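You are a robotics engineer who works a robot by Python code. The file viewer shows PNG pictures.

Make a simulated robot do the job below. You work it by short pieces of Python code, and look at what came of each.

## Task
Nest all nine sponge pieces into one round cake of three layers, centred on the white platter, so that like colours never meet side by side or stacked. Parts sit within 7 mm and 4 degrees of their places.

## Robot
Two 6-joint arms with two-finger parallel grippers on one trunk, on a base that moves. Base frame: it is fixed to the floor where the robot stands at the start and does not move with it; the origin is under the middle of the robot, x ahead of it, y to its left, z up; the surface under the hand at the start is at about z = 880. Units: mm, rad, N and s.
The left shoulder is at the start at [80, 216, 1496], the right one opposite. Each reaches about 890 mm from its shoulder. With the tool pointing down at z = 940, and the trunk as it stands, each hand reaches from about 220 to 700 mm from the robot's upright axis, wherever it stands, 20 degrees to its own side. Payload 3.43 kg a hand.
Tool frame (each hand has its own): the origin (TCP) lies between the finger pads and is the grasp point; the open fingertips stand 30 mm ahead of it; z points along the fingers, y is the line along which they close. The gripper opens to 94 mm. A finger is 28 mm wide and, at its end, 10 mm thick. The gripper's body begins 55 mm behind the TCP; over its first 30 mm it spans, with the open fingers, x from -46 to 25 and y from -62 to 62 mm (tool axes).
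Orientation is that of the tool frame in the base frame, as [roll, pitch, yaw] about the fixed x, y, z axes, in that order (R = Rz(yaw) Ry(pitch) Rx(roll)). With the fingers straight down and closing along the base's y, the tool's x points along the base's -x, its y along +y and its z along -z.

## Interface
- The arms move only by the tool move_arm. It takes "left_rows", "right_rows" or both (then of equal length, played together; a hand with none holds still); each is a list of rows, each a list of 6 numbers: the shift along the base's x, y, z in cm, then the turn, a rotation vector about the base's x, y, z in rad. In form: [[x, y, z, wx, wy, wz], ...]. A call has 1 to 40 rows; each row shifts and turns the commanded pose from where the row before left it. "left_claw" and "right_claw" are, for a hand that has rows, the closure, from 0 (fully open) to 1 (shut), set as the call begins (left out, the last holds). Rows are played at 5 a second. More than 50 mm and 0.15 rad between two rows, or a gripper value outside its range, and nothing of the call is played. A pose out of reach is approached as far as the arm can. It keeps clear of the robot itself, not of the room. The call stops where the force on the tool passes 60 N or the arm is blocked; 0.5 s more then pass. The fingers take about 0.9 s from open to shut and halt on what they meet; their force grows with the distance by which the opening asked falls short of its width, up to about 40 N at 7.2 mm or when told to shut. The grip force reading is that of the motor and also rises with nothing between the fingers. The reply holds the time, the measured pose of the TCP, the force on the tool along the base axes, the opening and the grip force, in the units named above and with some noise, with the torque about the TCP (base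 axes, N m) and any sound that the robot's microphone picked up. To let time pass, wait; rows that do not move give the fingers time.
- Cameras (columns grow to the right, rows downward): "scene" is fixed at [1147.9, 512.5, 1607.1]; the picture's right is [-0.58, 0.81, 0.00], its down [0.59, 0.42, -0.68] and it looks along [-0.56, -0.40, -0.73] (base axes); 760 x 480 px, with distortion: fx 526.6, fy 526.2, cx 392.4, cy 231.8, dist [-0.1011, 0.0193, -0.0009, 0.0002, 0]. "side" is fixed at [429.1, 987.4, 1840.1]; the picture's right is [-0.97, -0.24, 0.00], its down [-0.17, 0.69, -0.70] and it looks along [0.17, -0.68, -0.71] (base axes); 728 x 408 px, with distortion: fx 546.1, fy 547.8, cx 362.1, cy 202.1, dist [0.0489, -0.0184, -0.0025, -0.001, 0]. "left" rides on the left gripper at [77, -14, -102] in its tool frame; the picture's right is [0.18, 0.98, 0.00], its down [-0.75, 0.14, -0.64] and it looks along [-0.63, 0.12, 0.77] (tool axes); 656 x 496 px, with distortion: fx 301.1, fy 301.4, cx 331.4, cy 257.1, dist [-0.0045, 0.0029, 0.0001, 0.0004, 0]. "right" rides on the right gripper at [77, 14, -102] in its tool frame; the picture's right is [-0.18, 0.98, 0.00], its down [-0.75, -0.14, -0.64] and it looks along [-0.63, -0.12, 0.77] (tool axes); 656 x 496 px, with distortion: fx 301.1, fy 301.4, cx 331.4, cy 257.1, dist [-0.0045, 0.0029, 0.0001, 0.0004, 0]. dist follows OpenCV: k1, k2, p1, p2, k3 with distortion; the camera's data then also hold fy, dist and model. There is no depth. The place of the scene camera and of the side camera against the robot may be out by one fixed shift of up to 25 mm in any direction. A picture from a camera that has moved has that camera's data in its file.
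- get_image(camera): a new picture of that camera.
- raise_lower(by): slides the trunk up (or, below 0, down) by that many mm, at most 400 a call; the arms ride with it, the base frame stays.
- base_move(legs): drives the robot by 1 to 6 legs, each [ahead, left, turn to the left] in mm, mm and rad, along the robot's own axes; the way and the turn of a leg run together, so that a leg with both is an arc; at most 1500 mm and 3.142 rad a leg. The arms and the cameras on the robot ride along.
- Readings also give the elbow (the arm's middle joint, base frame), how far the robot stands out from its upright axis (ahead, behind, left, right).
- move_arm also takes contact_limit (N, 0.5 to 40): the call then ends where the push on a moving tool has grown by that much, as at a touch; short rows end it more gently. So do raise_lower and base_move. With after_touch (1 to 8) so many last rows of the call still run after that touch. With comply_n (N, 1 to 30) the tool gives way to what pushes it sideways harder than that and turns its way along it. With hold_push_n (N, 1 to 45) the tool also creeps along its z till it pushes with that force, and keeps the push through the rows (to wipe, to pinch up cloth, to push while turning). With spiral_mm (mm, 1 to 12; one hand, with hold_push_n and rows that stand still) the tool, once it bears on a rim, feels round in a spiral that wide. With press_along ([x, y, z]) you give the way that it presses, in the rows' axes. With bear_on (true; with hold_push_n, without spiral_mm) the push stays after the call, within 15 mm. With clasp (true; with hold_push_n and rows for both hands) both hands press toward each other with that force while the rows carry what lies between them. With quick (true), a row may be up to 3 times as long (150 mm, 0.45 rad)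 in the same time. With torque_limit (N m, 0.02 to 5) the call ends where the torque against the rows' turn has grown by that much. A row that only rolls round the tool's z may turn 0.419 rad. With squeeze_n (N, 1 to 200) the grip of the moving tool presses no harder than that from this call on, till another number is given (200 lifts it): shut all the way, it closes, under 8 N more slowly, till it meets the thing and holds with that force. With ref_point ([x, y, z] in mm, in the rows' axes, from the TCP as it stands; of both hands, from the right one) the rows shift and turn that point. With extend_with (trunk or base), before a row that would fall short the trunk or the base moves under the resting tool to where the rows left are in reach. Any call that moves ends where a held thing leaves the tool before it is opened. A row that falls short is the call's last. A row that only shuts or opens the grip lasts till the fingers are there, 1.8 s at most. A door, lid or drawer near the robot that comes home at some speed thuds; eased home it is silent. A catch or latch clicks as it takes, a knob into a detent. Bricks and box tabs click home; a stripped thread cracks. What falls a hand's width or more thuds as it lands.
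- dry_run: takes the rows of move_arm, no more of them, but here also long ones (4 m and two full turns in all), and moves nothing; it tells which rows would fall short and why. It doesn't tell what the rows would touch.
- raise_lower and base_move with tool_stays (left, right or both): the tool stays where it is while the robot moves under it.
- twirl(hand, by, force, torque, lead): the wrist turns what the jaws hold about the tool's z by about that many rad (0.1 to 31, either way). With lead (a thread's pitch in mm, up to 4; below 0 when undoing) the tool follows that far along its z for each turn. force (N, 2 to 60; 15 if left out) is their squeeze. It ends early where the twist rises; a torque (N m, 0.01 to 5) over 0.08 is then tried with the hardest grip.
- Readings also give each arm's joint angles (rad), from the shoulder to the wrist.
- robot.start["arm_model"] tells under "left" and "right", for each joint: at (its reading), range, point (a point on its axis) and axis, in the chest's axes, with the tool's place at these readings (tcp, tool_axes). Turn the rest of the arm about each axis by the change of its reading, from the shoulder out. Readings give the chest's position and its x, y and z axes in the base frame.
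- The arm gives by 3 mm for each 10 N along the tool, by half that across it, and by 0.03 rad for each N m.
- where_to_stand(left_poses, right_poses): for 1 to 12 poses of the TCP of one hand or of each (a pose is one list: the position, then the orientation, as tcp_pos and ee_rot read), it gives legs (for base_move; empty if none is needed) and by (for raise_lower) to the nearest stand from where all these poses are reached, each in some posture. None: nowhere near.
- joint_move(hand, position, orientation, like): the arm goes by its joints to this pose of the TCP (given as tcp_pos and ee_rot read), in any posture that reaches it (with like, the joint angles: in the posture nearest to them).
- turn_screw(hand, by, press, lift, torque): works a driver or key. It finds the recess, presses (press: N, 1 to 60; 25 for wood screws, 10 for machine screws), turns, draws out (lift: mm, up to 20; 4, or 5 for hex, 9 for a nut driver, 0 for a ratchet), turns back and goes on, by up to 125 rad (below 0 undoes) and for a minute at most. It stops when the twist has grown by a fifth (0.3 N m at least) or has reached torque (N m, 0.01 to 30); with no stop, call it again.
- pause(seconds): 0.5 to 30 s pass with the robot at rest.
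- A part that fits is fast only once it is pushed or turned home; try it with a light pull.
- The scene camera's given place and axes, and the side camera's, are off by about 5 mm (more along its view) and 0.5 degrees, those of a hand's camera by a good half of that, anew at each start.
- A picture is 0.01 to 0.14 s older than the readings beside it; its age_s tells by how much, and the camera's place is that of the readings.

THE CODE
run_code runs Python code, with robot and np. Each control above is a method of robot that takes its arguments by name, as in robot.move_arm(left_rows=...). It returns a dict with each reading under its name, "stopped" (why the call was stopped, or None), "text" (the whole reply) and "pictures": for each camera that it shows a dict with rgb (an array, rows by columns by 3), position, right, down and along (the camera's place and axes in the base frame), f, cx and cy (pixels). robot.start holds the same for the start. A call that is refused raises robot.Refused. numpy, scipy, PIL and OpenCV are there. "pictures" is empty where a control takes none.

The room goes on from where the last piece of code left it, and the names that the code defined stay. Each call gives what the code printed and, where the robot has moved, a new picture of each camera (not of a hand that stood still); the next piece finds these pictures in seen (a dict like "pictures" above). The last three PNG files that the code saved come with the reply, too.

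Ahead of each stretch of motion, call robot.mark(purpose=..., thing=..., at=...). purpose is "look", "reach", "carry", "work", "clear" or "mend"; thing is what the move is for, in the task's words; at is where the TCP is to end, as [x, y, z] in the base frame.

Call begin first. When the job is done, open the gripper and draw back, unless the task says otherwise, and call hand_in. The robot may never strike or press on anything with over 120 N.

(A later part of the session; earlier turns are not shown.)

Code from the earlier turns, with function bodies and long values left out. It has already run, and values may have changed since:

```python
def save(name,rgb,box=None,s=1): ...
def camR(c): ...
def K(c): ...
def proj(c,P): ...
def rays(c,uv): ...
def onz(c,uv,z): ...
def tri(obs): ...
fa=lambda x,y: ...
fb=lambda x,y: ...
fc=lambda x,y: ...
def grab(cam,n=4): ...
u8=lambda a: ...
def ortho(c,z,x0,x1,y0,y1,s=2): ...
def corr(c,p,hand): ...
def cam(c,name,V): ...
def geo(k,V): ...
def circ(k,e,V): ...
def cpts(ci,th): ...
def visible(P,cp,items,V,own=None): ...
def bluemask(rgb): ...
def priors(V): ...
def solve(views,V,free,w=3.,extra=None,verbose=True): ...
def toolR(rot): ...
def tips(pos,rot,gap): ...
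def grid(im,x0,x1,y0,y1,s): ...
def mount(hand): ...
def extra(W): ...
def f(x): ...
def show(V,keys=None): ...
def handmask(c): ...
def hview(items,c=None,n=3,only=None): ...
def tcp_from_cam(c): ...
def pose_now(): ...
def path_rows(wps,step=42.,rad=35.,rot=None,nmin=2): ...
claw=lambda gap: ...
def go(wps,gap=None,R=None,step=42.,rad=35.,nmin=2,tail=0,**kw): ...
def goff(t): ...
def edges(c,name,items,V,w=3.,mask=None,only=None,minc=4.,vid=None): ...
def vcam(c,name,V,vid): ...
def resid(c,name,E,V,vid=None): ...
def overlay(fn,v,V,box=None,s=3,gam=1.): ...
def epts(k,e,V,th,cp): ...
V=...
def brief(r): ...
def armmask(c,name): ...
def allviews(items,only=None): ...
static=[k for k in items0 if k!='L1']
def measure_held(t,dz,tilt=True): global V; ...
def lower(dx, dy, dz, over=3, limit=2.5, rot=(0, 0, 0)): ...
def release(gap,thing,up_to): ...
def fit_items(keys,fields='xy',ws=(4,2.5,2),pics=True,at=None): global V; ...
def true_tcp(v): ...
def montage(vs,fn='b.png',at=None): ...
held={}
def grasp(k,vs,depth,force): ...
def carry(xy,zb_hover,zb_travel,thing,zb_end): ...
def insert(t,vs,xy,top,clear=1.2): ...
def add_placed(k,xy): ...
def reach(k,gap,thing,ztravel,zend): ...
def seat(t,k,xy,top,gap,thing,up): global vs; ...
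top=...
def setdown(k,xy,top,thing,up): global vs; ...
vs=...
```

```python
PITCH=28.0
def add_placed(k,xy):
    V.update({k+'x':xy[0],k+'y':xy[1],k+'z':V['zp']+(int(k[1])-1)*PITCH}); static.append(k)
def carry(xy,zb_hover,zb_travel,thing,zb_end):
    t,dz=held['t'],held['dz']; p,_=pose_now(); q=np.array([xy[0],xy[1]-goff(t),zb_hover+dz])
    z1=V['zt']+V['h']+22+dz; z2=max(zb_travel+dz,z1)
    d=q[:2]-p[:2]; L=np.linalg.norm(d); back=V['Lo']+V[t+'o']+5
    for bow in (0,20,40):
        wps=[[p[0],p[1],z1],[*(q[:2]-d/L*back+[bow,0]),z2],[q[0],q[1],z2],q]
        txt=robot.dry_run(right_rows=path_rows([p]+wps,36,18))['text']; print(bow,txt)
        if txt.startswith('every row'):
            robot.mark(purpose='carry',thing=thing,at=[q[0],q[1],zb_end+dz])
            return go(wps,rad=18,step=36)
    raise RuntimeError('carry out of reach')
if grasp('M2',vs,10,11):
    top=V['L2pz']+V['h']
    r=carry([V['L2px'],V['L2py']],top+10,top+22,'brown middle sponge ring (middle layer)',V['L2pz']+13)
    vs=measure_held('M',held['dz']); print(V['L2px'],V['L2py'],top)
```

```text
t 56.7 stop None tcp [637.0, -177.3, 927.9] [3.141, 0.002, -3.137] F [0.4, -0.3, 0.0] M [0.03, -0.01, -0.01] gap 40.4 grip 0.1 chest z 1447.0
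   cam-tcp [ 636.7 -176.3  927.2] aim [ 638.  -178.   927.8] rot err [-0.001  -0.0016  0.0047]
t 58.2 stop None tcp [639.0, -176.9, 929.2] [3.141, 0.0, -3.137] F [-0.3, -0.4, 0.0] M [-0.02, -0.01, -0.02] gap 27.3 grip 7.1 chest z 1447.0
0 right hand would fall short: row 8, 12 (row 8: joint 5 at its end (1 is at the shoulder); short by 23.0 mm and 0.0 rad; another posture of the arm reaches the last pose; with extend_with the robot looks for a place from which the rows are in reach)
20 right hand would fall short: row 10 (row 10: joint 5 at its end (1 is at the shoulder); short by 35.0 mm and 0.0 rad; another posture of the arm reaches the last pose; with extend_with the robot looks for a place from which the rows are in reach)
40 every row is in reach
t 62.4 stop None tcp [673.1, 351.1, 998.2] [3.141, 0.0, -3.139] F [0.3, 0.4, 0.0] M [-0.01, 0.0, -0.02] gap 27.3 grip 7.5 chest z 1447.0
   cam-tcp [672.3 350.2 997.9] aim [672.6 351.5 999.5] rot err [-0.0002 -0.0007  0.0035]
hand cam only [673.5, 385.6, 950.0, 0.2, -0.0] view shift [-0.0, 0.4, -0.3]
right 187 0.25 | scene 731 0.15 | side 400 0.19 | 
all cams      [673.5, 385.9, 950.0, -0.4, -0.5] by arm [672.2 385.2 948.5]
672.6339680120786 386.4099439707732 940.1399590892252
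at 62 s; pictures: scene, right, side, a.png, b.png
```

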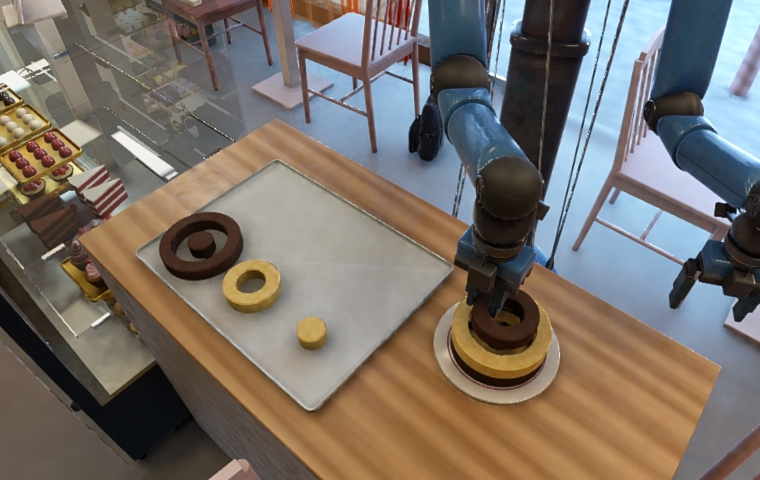

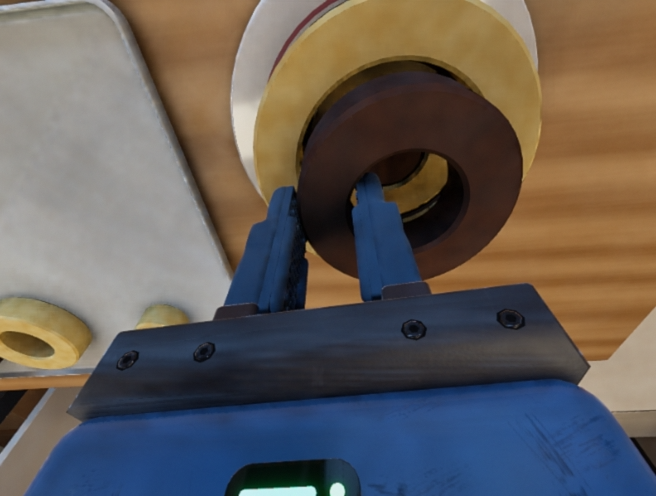

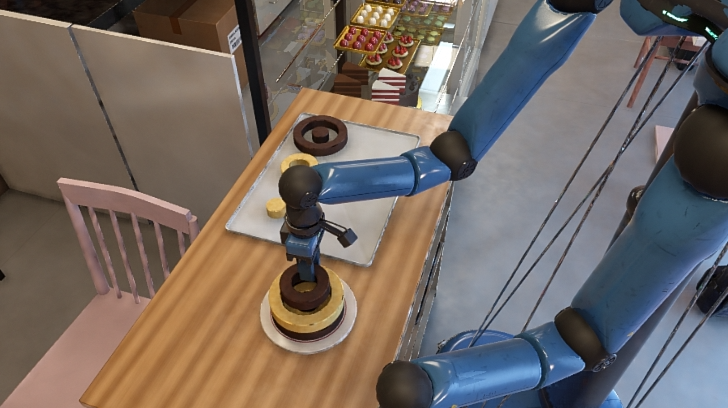

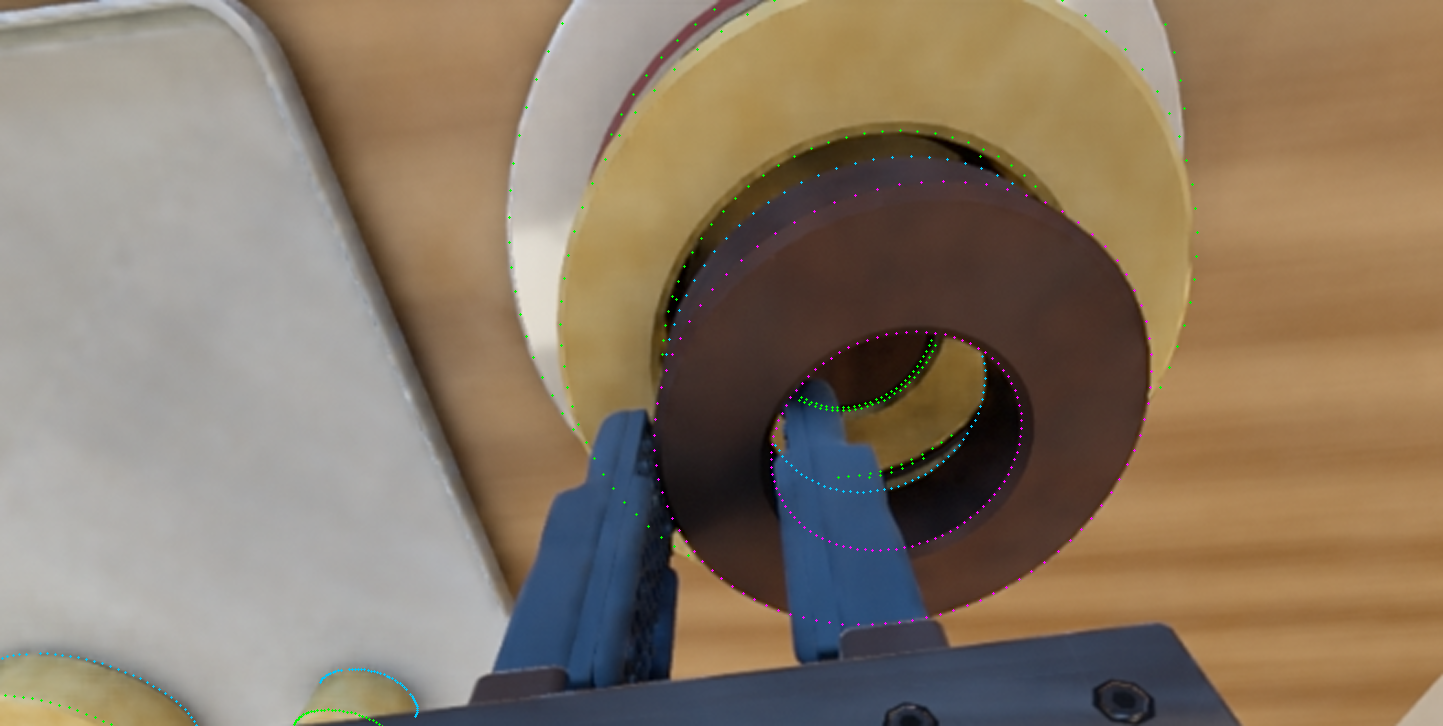

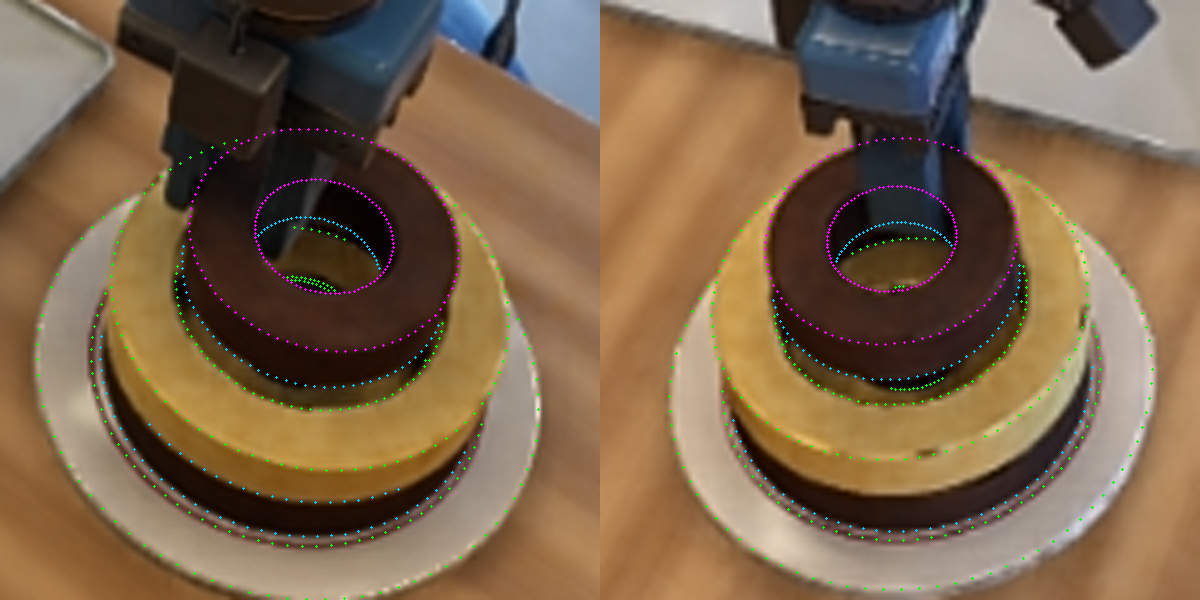

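```python
if seat('M','M2p',[672.5,386.0],top,40,'brown middle sponge ring (middle layer)',1000):
    r=reach('C2',60,'yellow sponge disc (middle layer)',1000,929)
    vs=fit_items(['L2p','M2p','C2']); print(true_tcp(vs[0])[0])
```

```text
insert -1.0 0.1 23.5
t 64.1 stop None tcp [672.3, 350.1, 974.5] [3.141, 0.0, -3.139] F [0.1, -0.2, -0.5] M [-0.01, -0.03, 0.03] gap 27.3 grip 6.9 chest z 1447.0
   cam-tcp [671.6 350.5 973. ]
hand cam only [673.3, 385.9, 925.7, -0.1, -0.1] view shift [0.1, 0.5, 0.4]
right 140 0.32 | scene 710 0.15 | side 430 0.17 | 
all cams      [673.2, 386.1, 925.9, -0.1, -0.1] by arm [671.5 385.5 923.7]
tcp [671.8 351.1 973.5]
t 65.0 stop None tcp [671.9, 349.8, 974.8] [3.141, 0.0, -3.139] F [0.7, -0.1, -0.4] M [-0.01, 0.01, -0.01] gap 40.0 grip 0.0 chest z 1447.0
right 146 0.34 | scene 712 0.17 | side 441 0.19 | 
{'M2p': [672.3, 387.4, 911.9]} view shift [0.0, 0.6, 0.4]
t 67.4 stop None tcp [829.4, 138.7, 956.7] [-3.142, -0.001, -3.138] F [0.0, -0.1, -0.7] M [0.0, 0.02, 0.01] gap 60.2 grip 0.1 chest z 1447.0
   cam-tcp [829.6 139.5 956.6] aim [830.5 138.2 956. ] rot err [-0.0006  0.0015  0.0017]
right 118 0.19 | scene 682 0.17 | side 391 0.24 | 
{'L2p': [672.6, 386.4], 'M2p': [672.4, 386.0], 'C2': [830.7, 138.6]} view shift [0.2, 0.0, -0.7]
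[829.7777129  139.61482919 955.84462702]
at 67 s; pictures: scene, right, side, c.png, b.png, a.png
```

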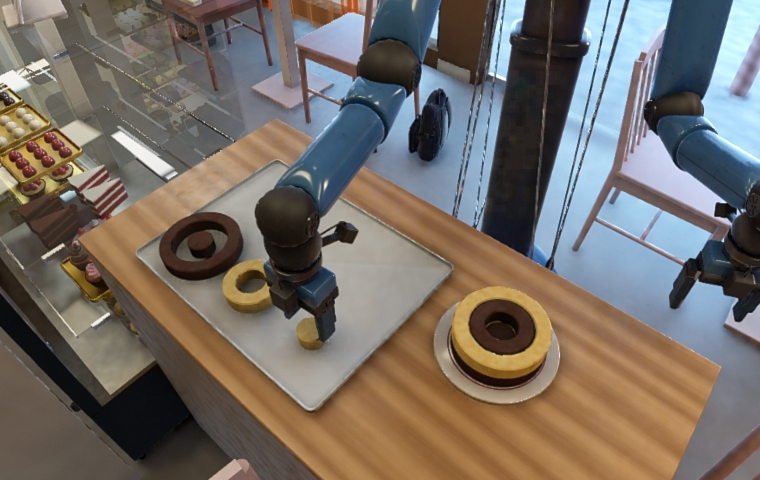

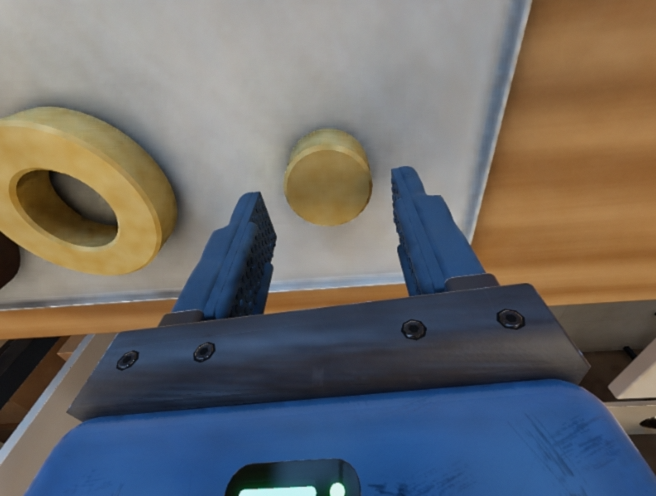

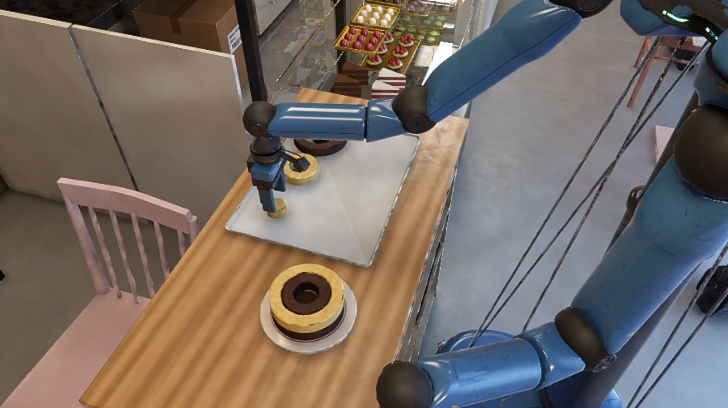

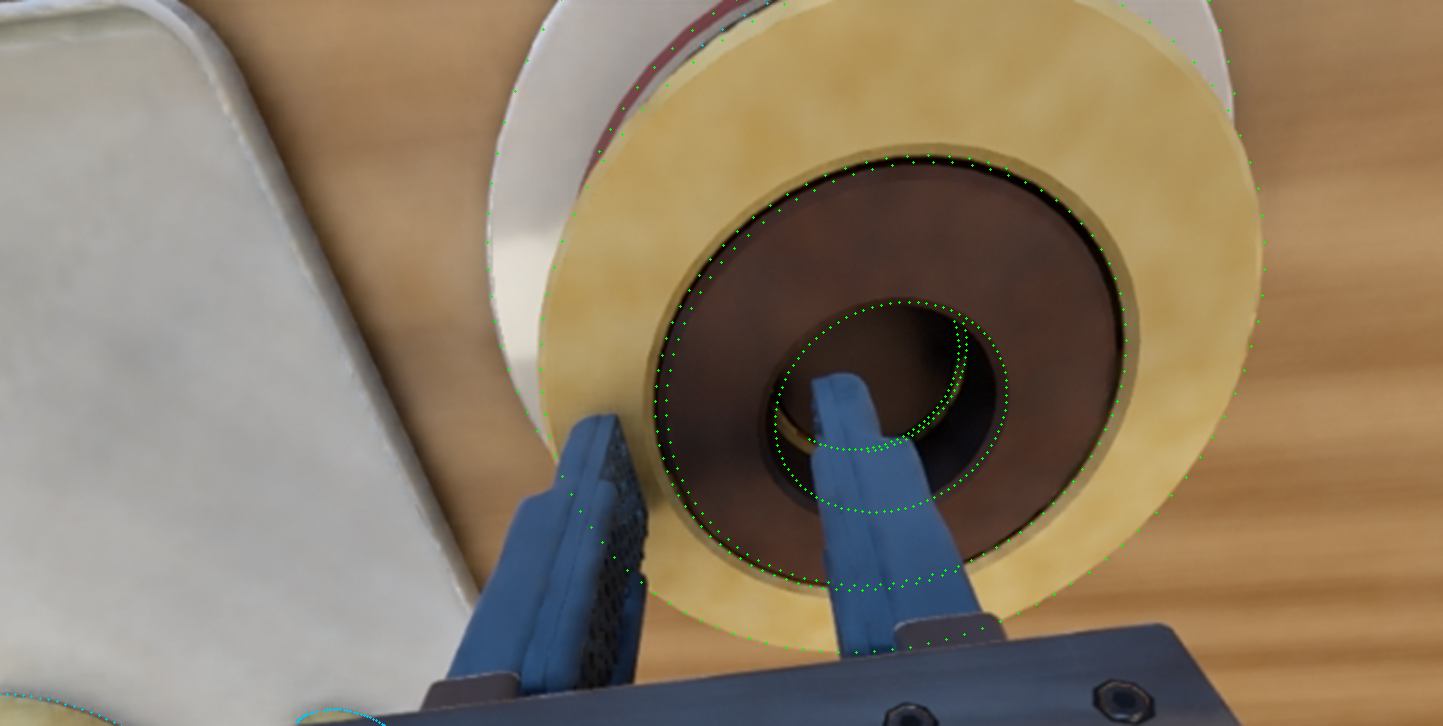

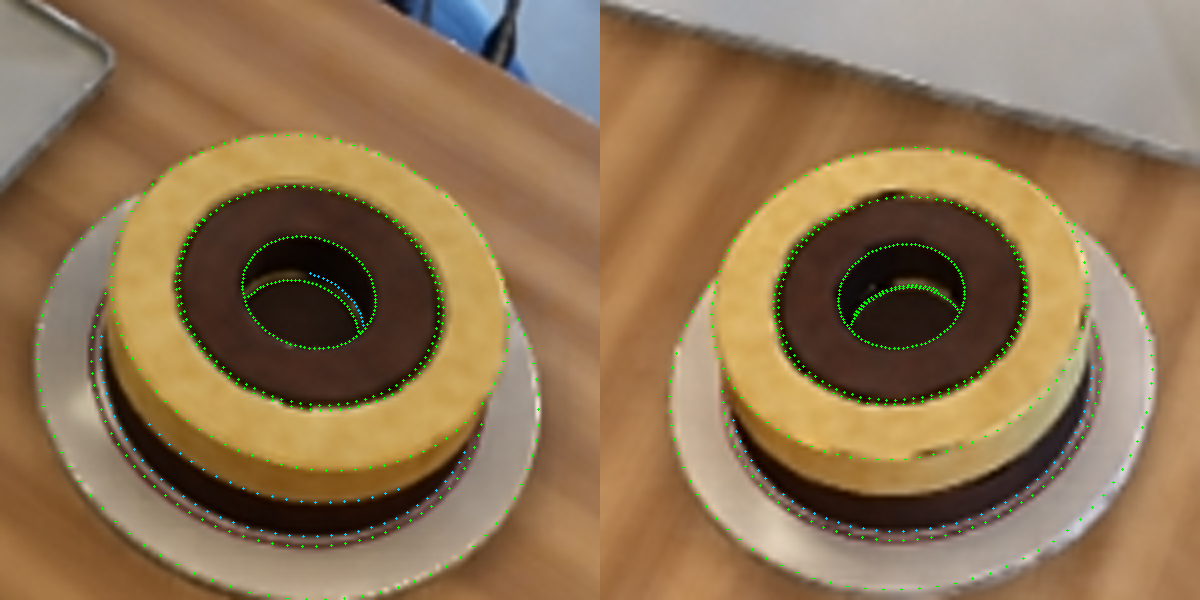

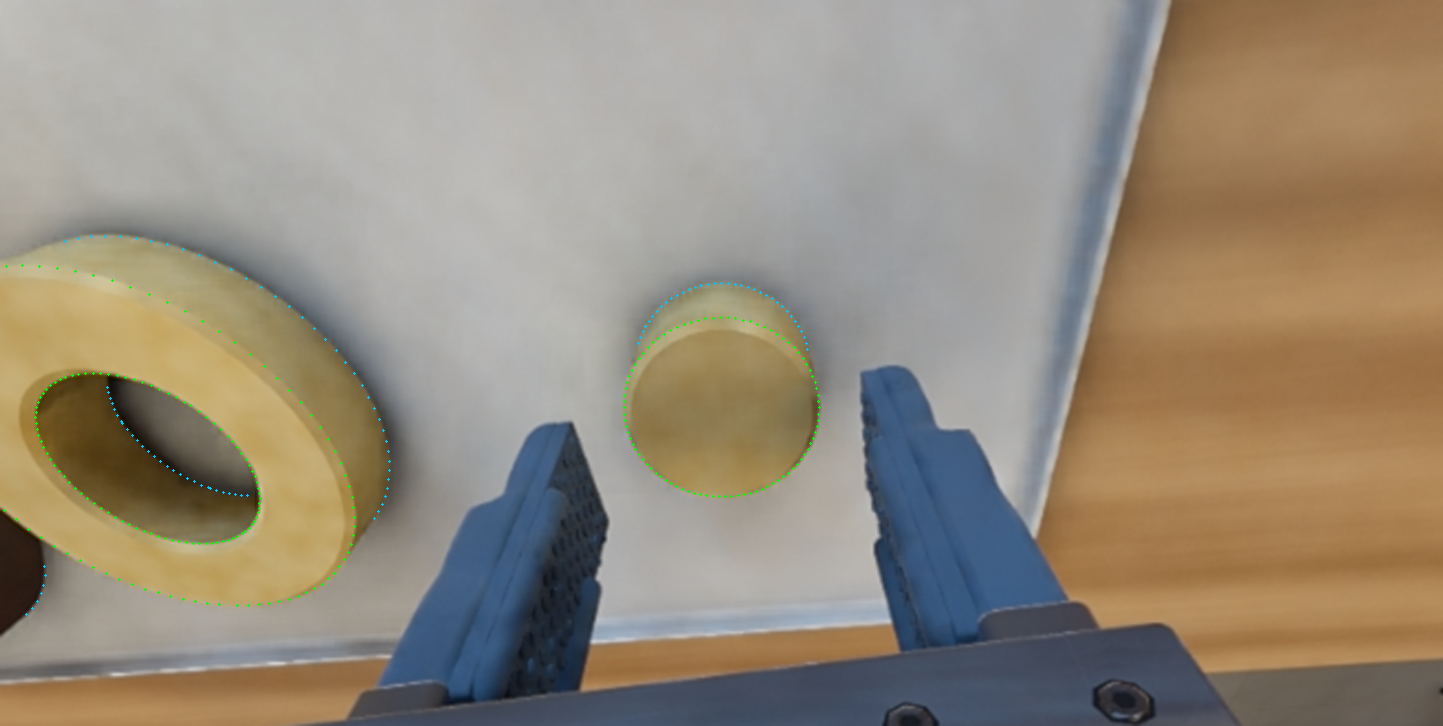

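```python
V.update(M2px=672.6,M2py=385.6)
if grasp('C2',vs,9,10):
    r=carry([V['M2px'],V['M2py']],top+9,top+22,'yellow sponge disc (middle layer)',V['L2pz']+12)
    vs=measure_held('C',held['dz']); print(V['M2px'],V['M2py'],top)
    overlay('c.png',vs[0],V,(200,40,460,280),4.5,.55)
```

```text
t 68.9 stop None tcp [832.8, 138.7, 930.7] [-3.142, 0.0, -3.138] F [-0.7, 1.0, 0.4] M [0.03, -0.01, -0.02] gap 60.2 grip 0.1 chest z 1447.0
   cam-tcp [832.  139.  929.5] aim [830.5 138.5 929.5] rot err [-0.0008 -0.0015  0.0041]
t 70.4 stop None tcp [832.9, 138.3, 931.0] [-3.142, -0.001, -3.138] F [0.3, 0.0, 0.0] M [0.03, -0.01, -0.03] gap 46.9 grip 6.1 chest z 1447.0
0 every row is in reach
t 73.5 stop None tcp [673.8, 383.7, 1000.2] [-3.142, -0.001, -3.138] F [0.2, 0.0, -0.2] M [0.0, 0.02, -0.01] gap 46.9 grip 5.7 chest z 1446.0
   cam-tcp [ 673.1  384.5 1000.3] aim [ 672.6  385.6 1000. ] rot err [-0.0017  0.0015  0.0025]
hand cam only [671.2, 385.0, 950.5, -0.1, 0.2] view shift [0.1, 0.5, -0.3]
right 214 0.24 | scene 667 0.15 | side 396 0.19 | 
all cams      [671.3, 384.9, 950.1, 0.3, 0.7] by arm [673.  384.4 949.4]
672.6 385.6 940.1399590892252
at 73 s; pictures: scene, right, side, a.png, b.png, c.png
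```

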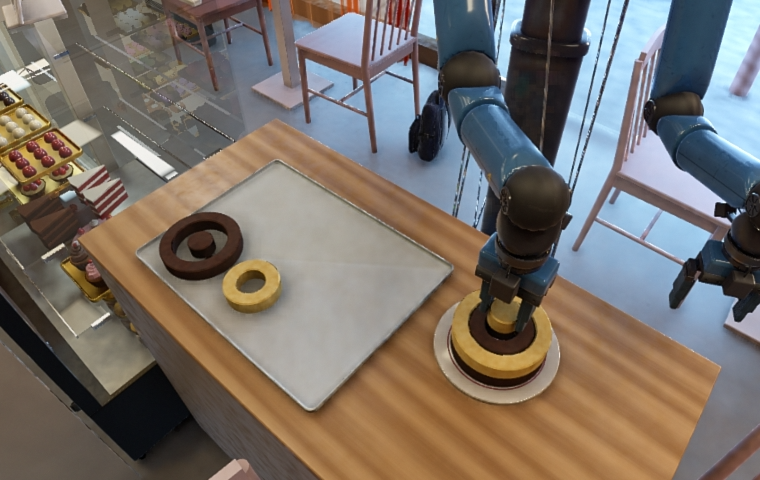

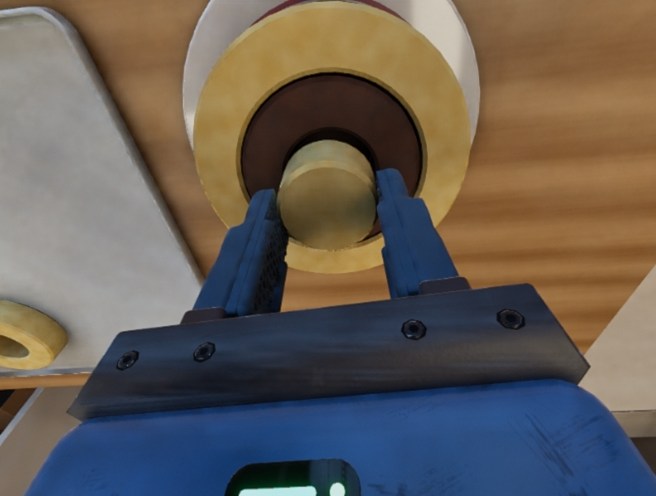

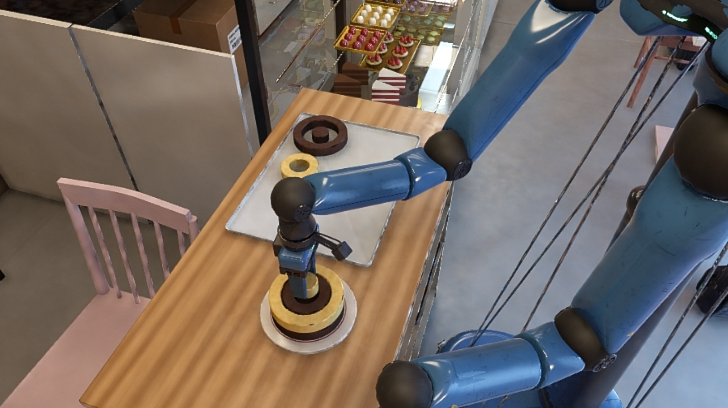

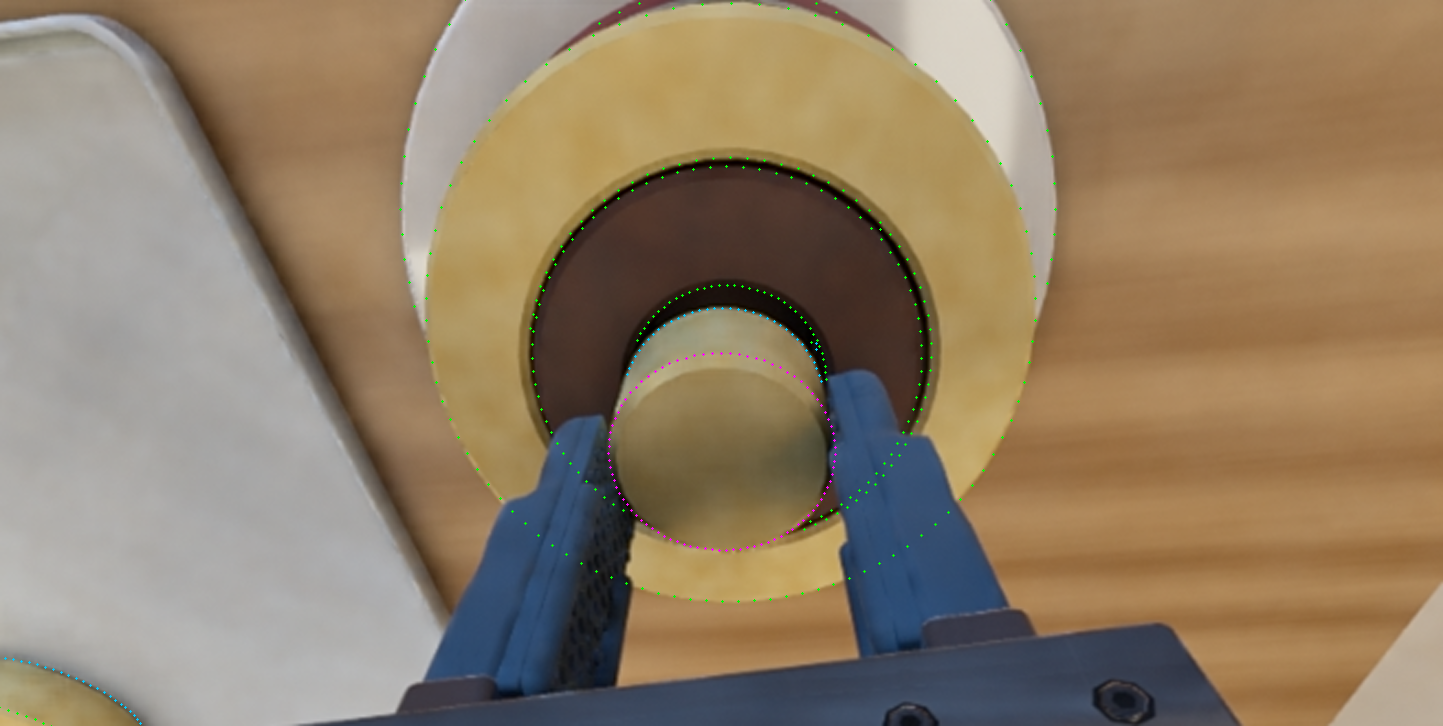

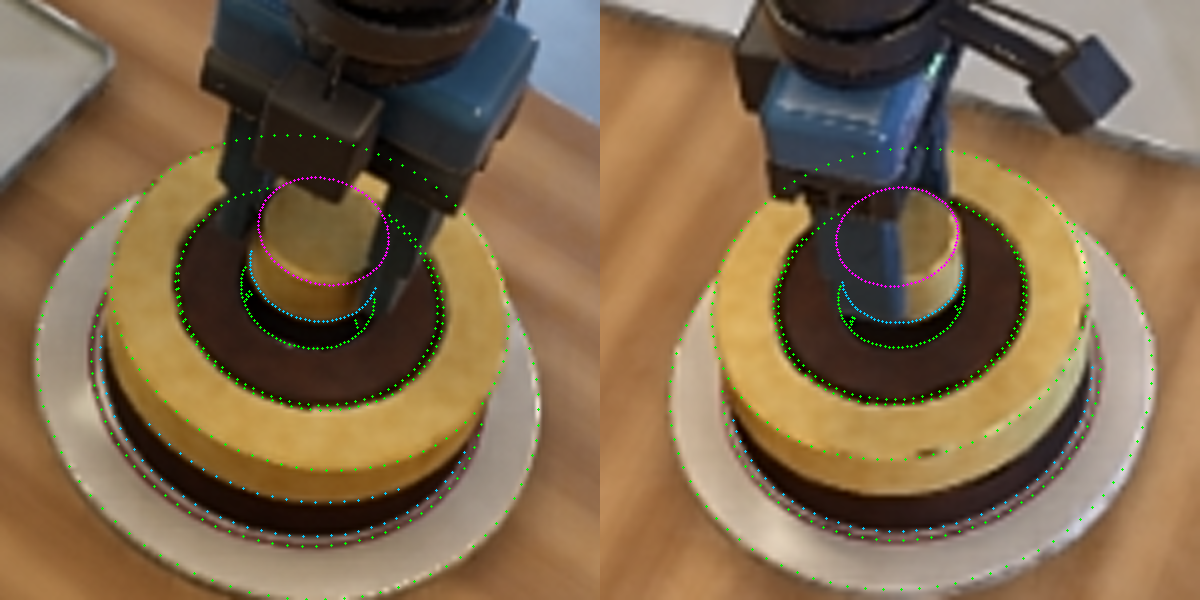

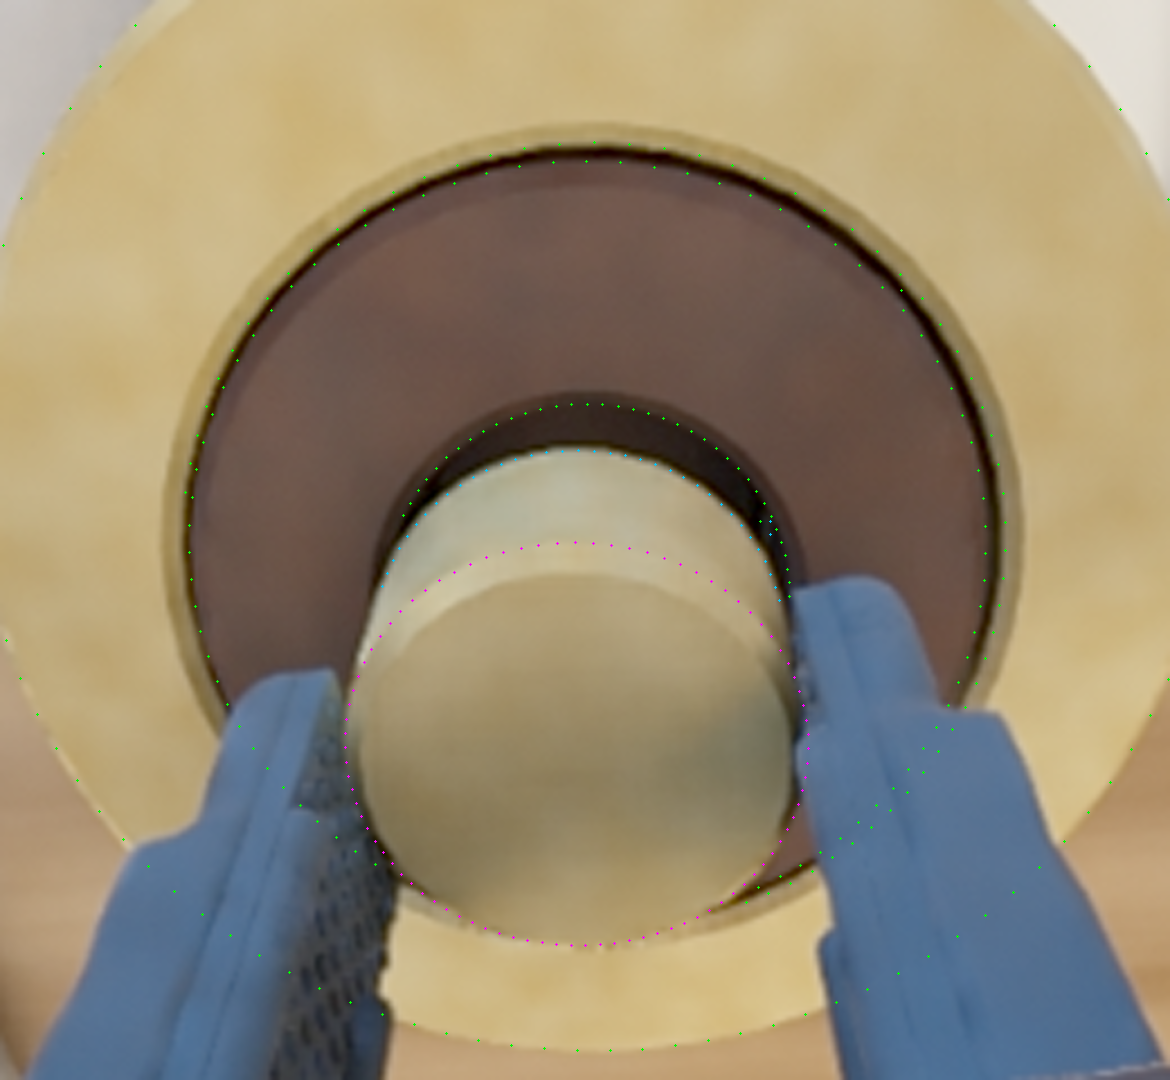

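```python
SIDE={'L':-1,'M':1,'C':1}
def goff(t): return 0. if t=='C' else SIDE[t]*(V[t+'o']+np.sqrt(V[t+'i']**2-13.8**2))/2
def reach(k,gap,thing,ztravel,zend):
    p,_=pose_now(); g=np.array([V[k+'x'],V[k+'y']-goff(k[0]),956.])
    d=g[:2]-p[:2]; L=np.linalg.norm(d)
    for bow in (0,20,40):
        wps=[[p[0],p[1],ztravel],[*(p[:2]+d/L*min(120,L*.55)+[bow,0]),ztravel],[g[0],g[1],975],g]
        txt=robot.dry_run(right_rows=path_rows([p]+wps,42,20))['text']; print(bow,txt)
        if txt.startswith('every row'):
            robot.mark(purpose='reach',thing=thing,at=[g[0],g[1],zend])
            return go(wps,gap=gap,rad=20)
    raise RuntimeError('out of reach')
if seat('C','C2p',[672.6,385.8],top,57,'yellow sponge disc (middle layer)',1000):
    r=reach('L3',38,'large brown sponge ring (top layer)',1000,921)
    vs=fit_items(['L2p','C2p','L3']); print(true_tcp(vs[0])[0])
```

```text
insert 1.3 0.9 25.8
t 75.1 stop None tcp [673.6, 385.2, 974.7] [-3.14, -0.001, -3.138] F [-0.8, 0.6, 0.3] M [-0.01, 0.01, 0.01] gap 46.9 grip 5.9 chest z 1446.0
   cam-tcp [672.8 385.9 973.8]
hand cam only [672.3, 386.0, 923.0, -0.0, 0.0] view shift [0.2, 0.6, 0.1]
right 170 0.27 | scene 633 0.15 | side 416 0.18 | 
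all cams      [671.5, 386.2, 923.9, 0.2, -0.4] by arm [672.6 385.8 922.9]
tcp [673.  386.5 973.8]
t 75.9 stop None tcp [674.0, 385.4, 974.6] [-3.14, -0.001, -3.138] F [-0.3, 0.4, 0.1] M [0.03, 0.02, -0.03] gap 56.5 grip 0.0 chest z 1446.0
right 185 0.3 | scene 642 0.16 | side 425 0.18 | 
{'C2p': [671.6, 386.4, 911.4]} view shift [0.1, 0.6, 0.0]
0 every row is in reach
t 79.5 stop None tcp [806.2, -95.4, 956.9] [3.14, -0.003, -3.137] F [0.1, 0.2, 0.6] M [0.03, -0.01, 0.0] gap 39.4 grip 0.1 chest z 1446.0
   cam-tcp [806.8 -95.  953.8] aim [807.4 -93.6 956. ] rot err [0.0008 0.0023 0.0046]
right 239 0.11 | scene 653 0.18 | side 555 0.19 | 
{'L2p': [672.6, 386.4], 'C2p': [671.7, 386.3], 'L3': [807.4, -155.1]} view shift [-0.1, -0.3, 0.5]
[806.77394849 -95.19300052 954.30444942]
at 80 s; pictures: scene, right, side, c.png, b.png, a.png
```

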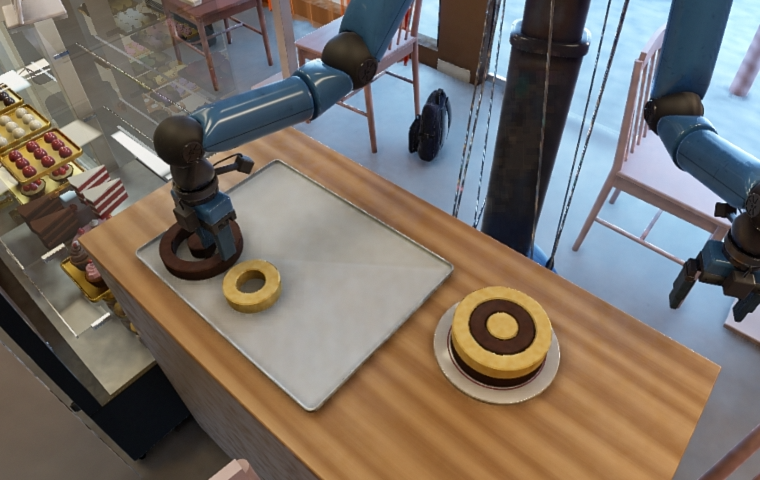

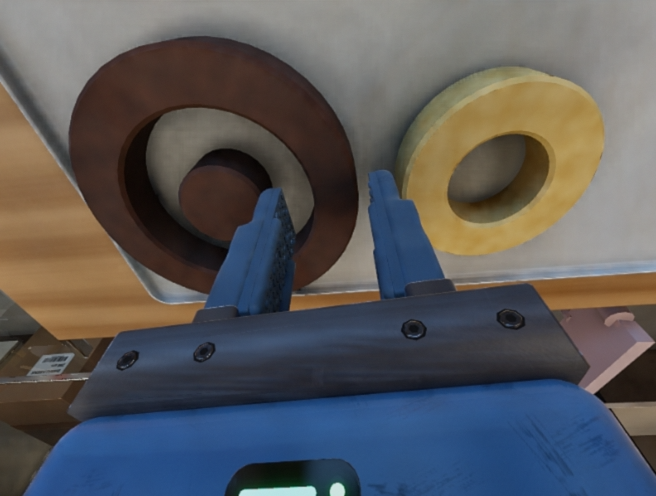

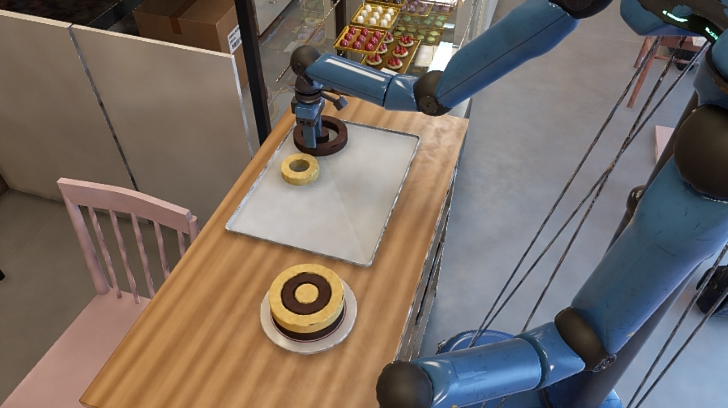

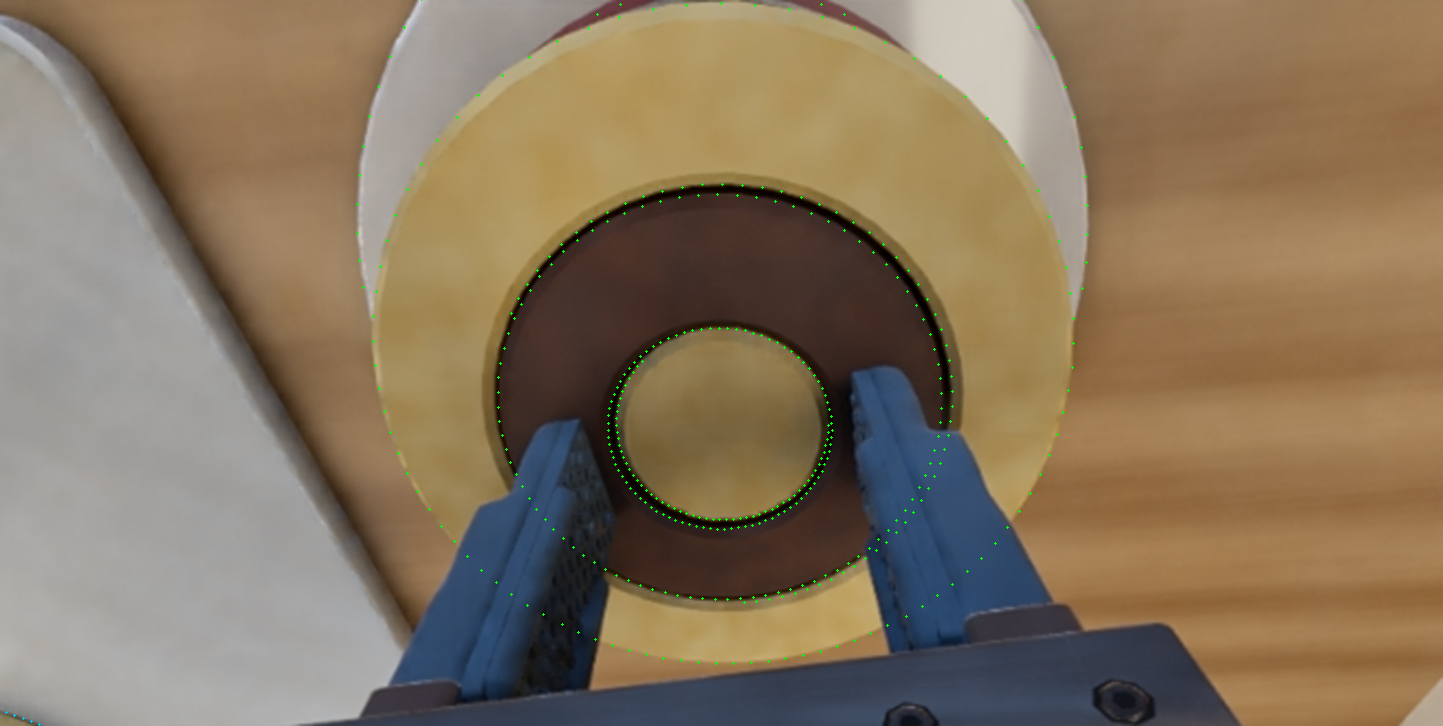

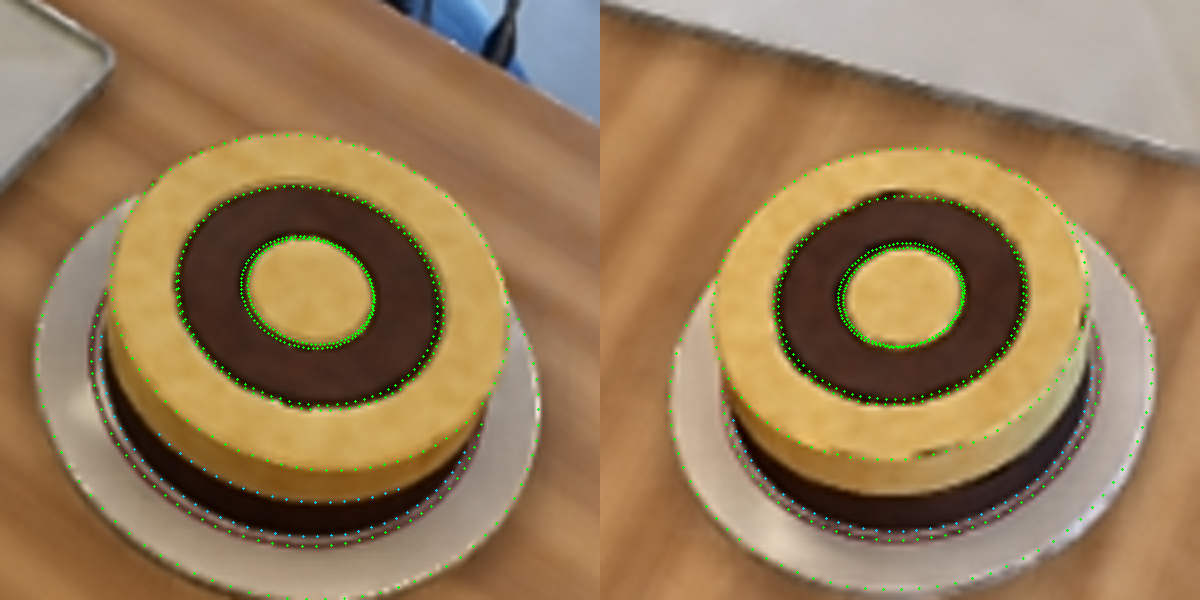

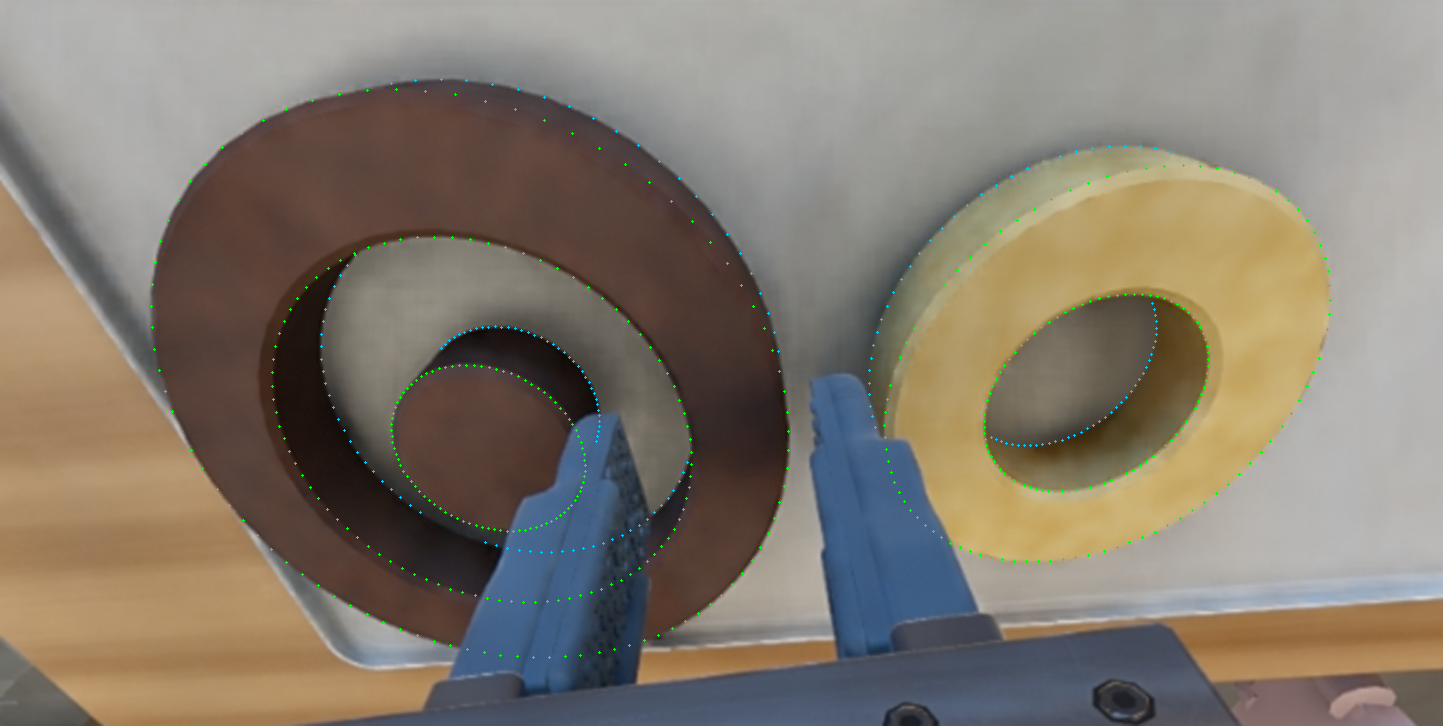

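```python
if grasp('L3',vs,18,12):
    top=V['zp']+2*PITCH
    r=carry([672.3,386.1],top+13,top+24,'large brown sponge ring (top layer)',top)
    vs=measure_held('L',held['dz']); print(top)
```

```text
t 81.0 stop None tcp [808.4, -93.4, 924.0] [-3.142, -0.003, -3.137] F [-0.1, 0.3, 0.1] M [-0.01, 0.03, 0.0] gap 39.4 grip 0.1 chest z 1446.0
   cam-tcp [808.3 -91.5 921.7] aim [807.4 -93.2 919.2] rot err [-0.0004  0.0031  0.004 ]
t 82.5 stop None tcp [808.5, -93.2, 923.9] [-3.142, -0.003, -3.138] F [0.1, 0.3, -0.3] M [-0.03, 0.03, 0.0] gap 25.7 grip 12.2 chest z 1446.0
0 every row is in reach
t 86.9 stop None tcp [673.2, 445.2, 997.4] [3.14, 0.0, -3.14] F [0.4, -1.4, -0.2] M [0.08, 0.04, 0.02] gap 25.7 grip 11.5 chest z 1446.0
   cam-tcp [672.3 444.3 996. ] aim [672.3 447.8 996. ] rot err [0.0037 0.0006 0.0012]
hand cam only [674.6, 383.0, 953.9, 0.4, -0.3] view shift [0.2, 0.5, -0.1]
right 184 0.34 | scene 510 0.19 | side 229 0.17 | 
all cams      [674.6, 383.0, 953.7, 0.2, -0.1] by arm [672.3 382.8 952.6]
939.8342686320194
at 87 s; pictures: scene, right, side, a.png, b.png
```

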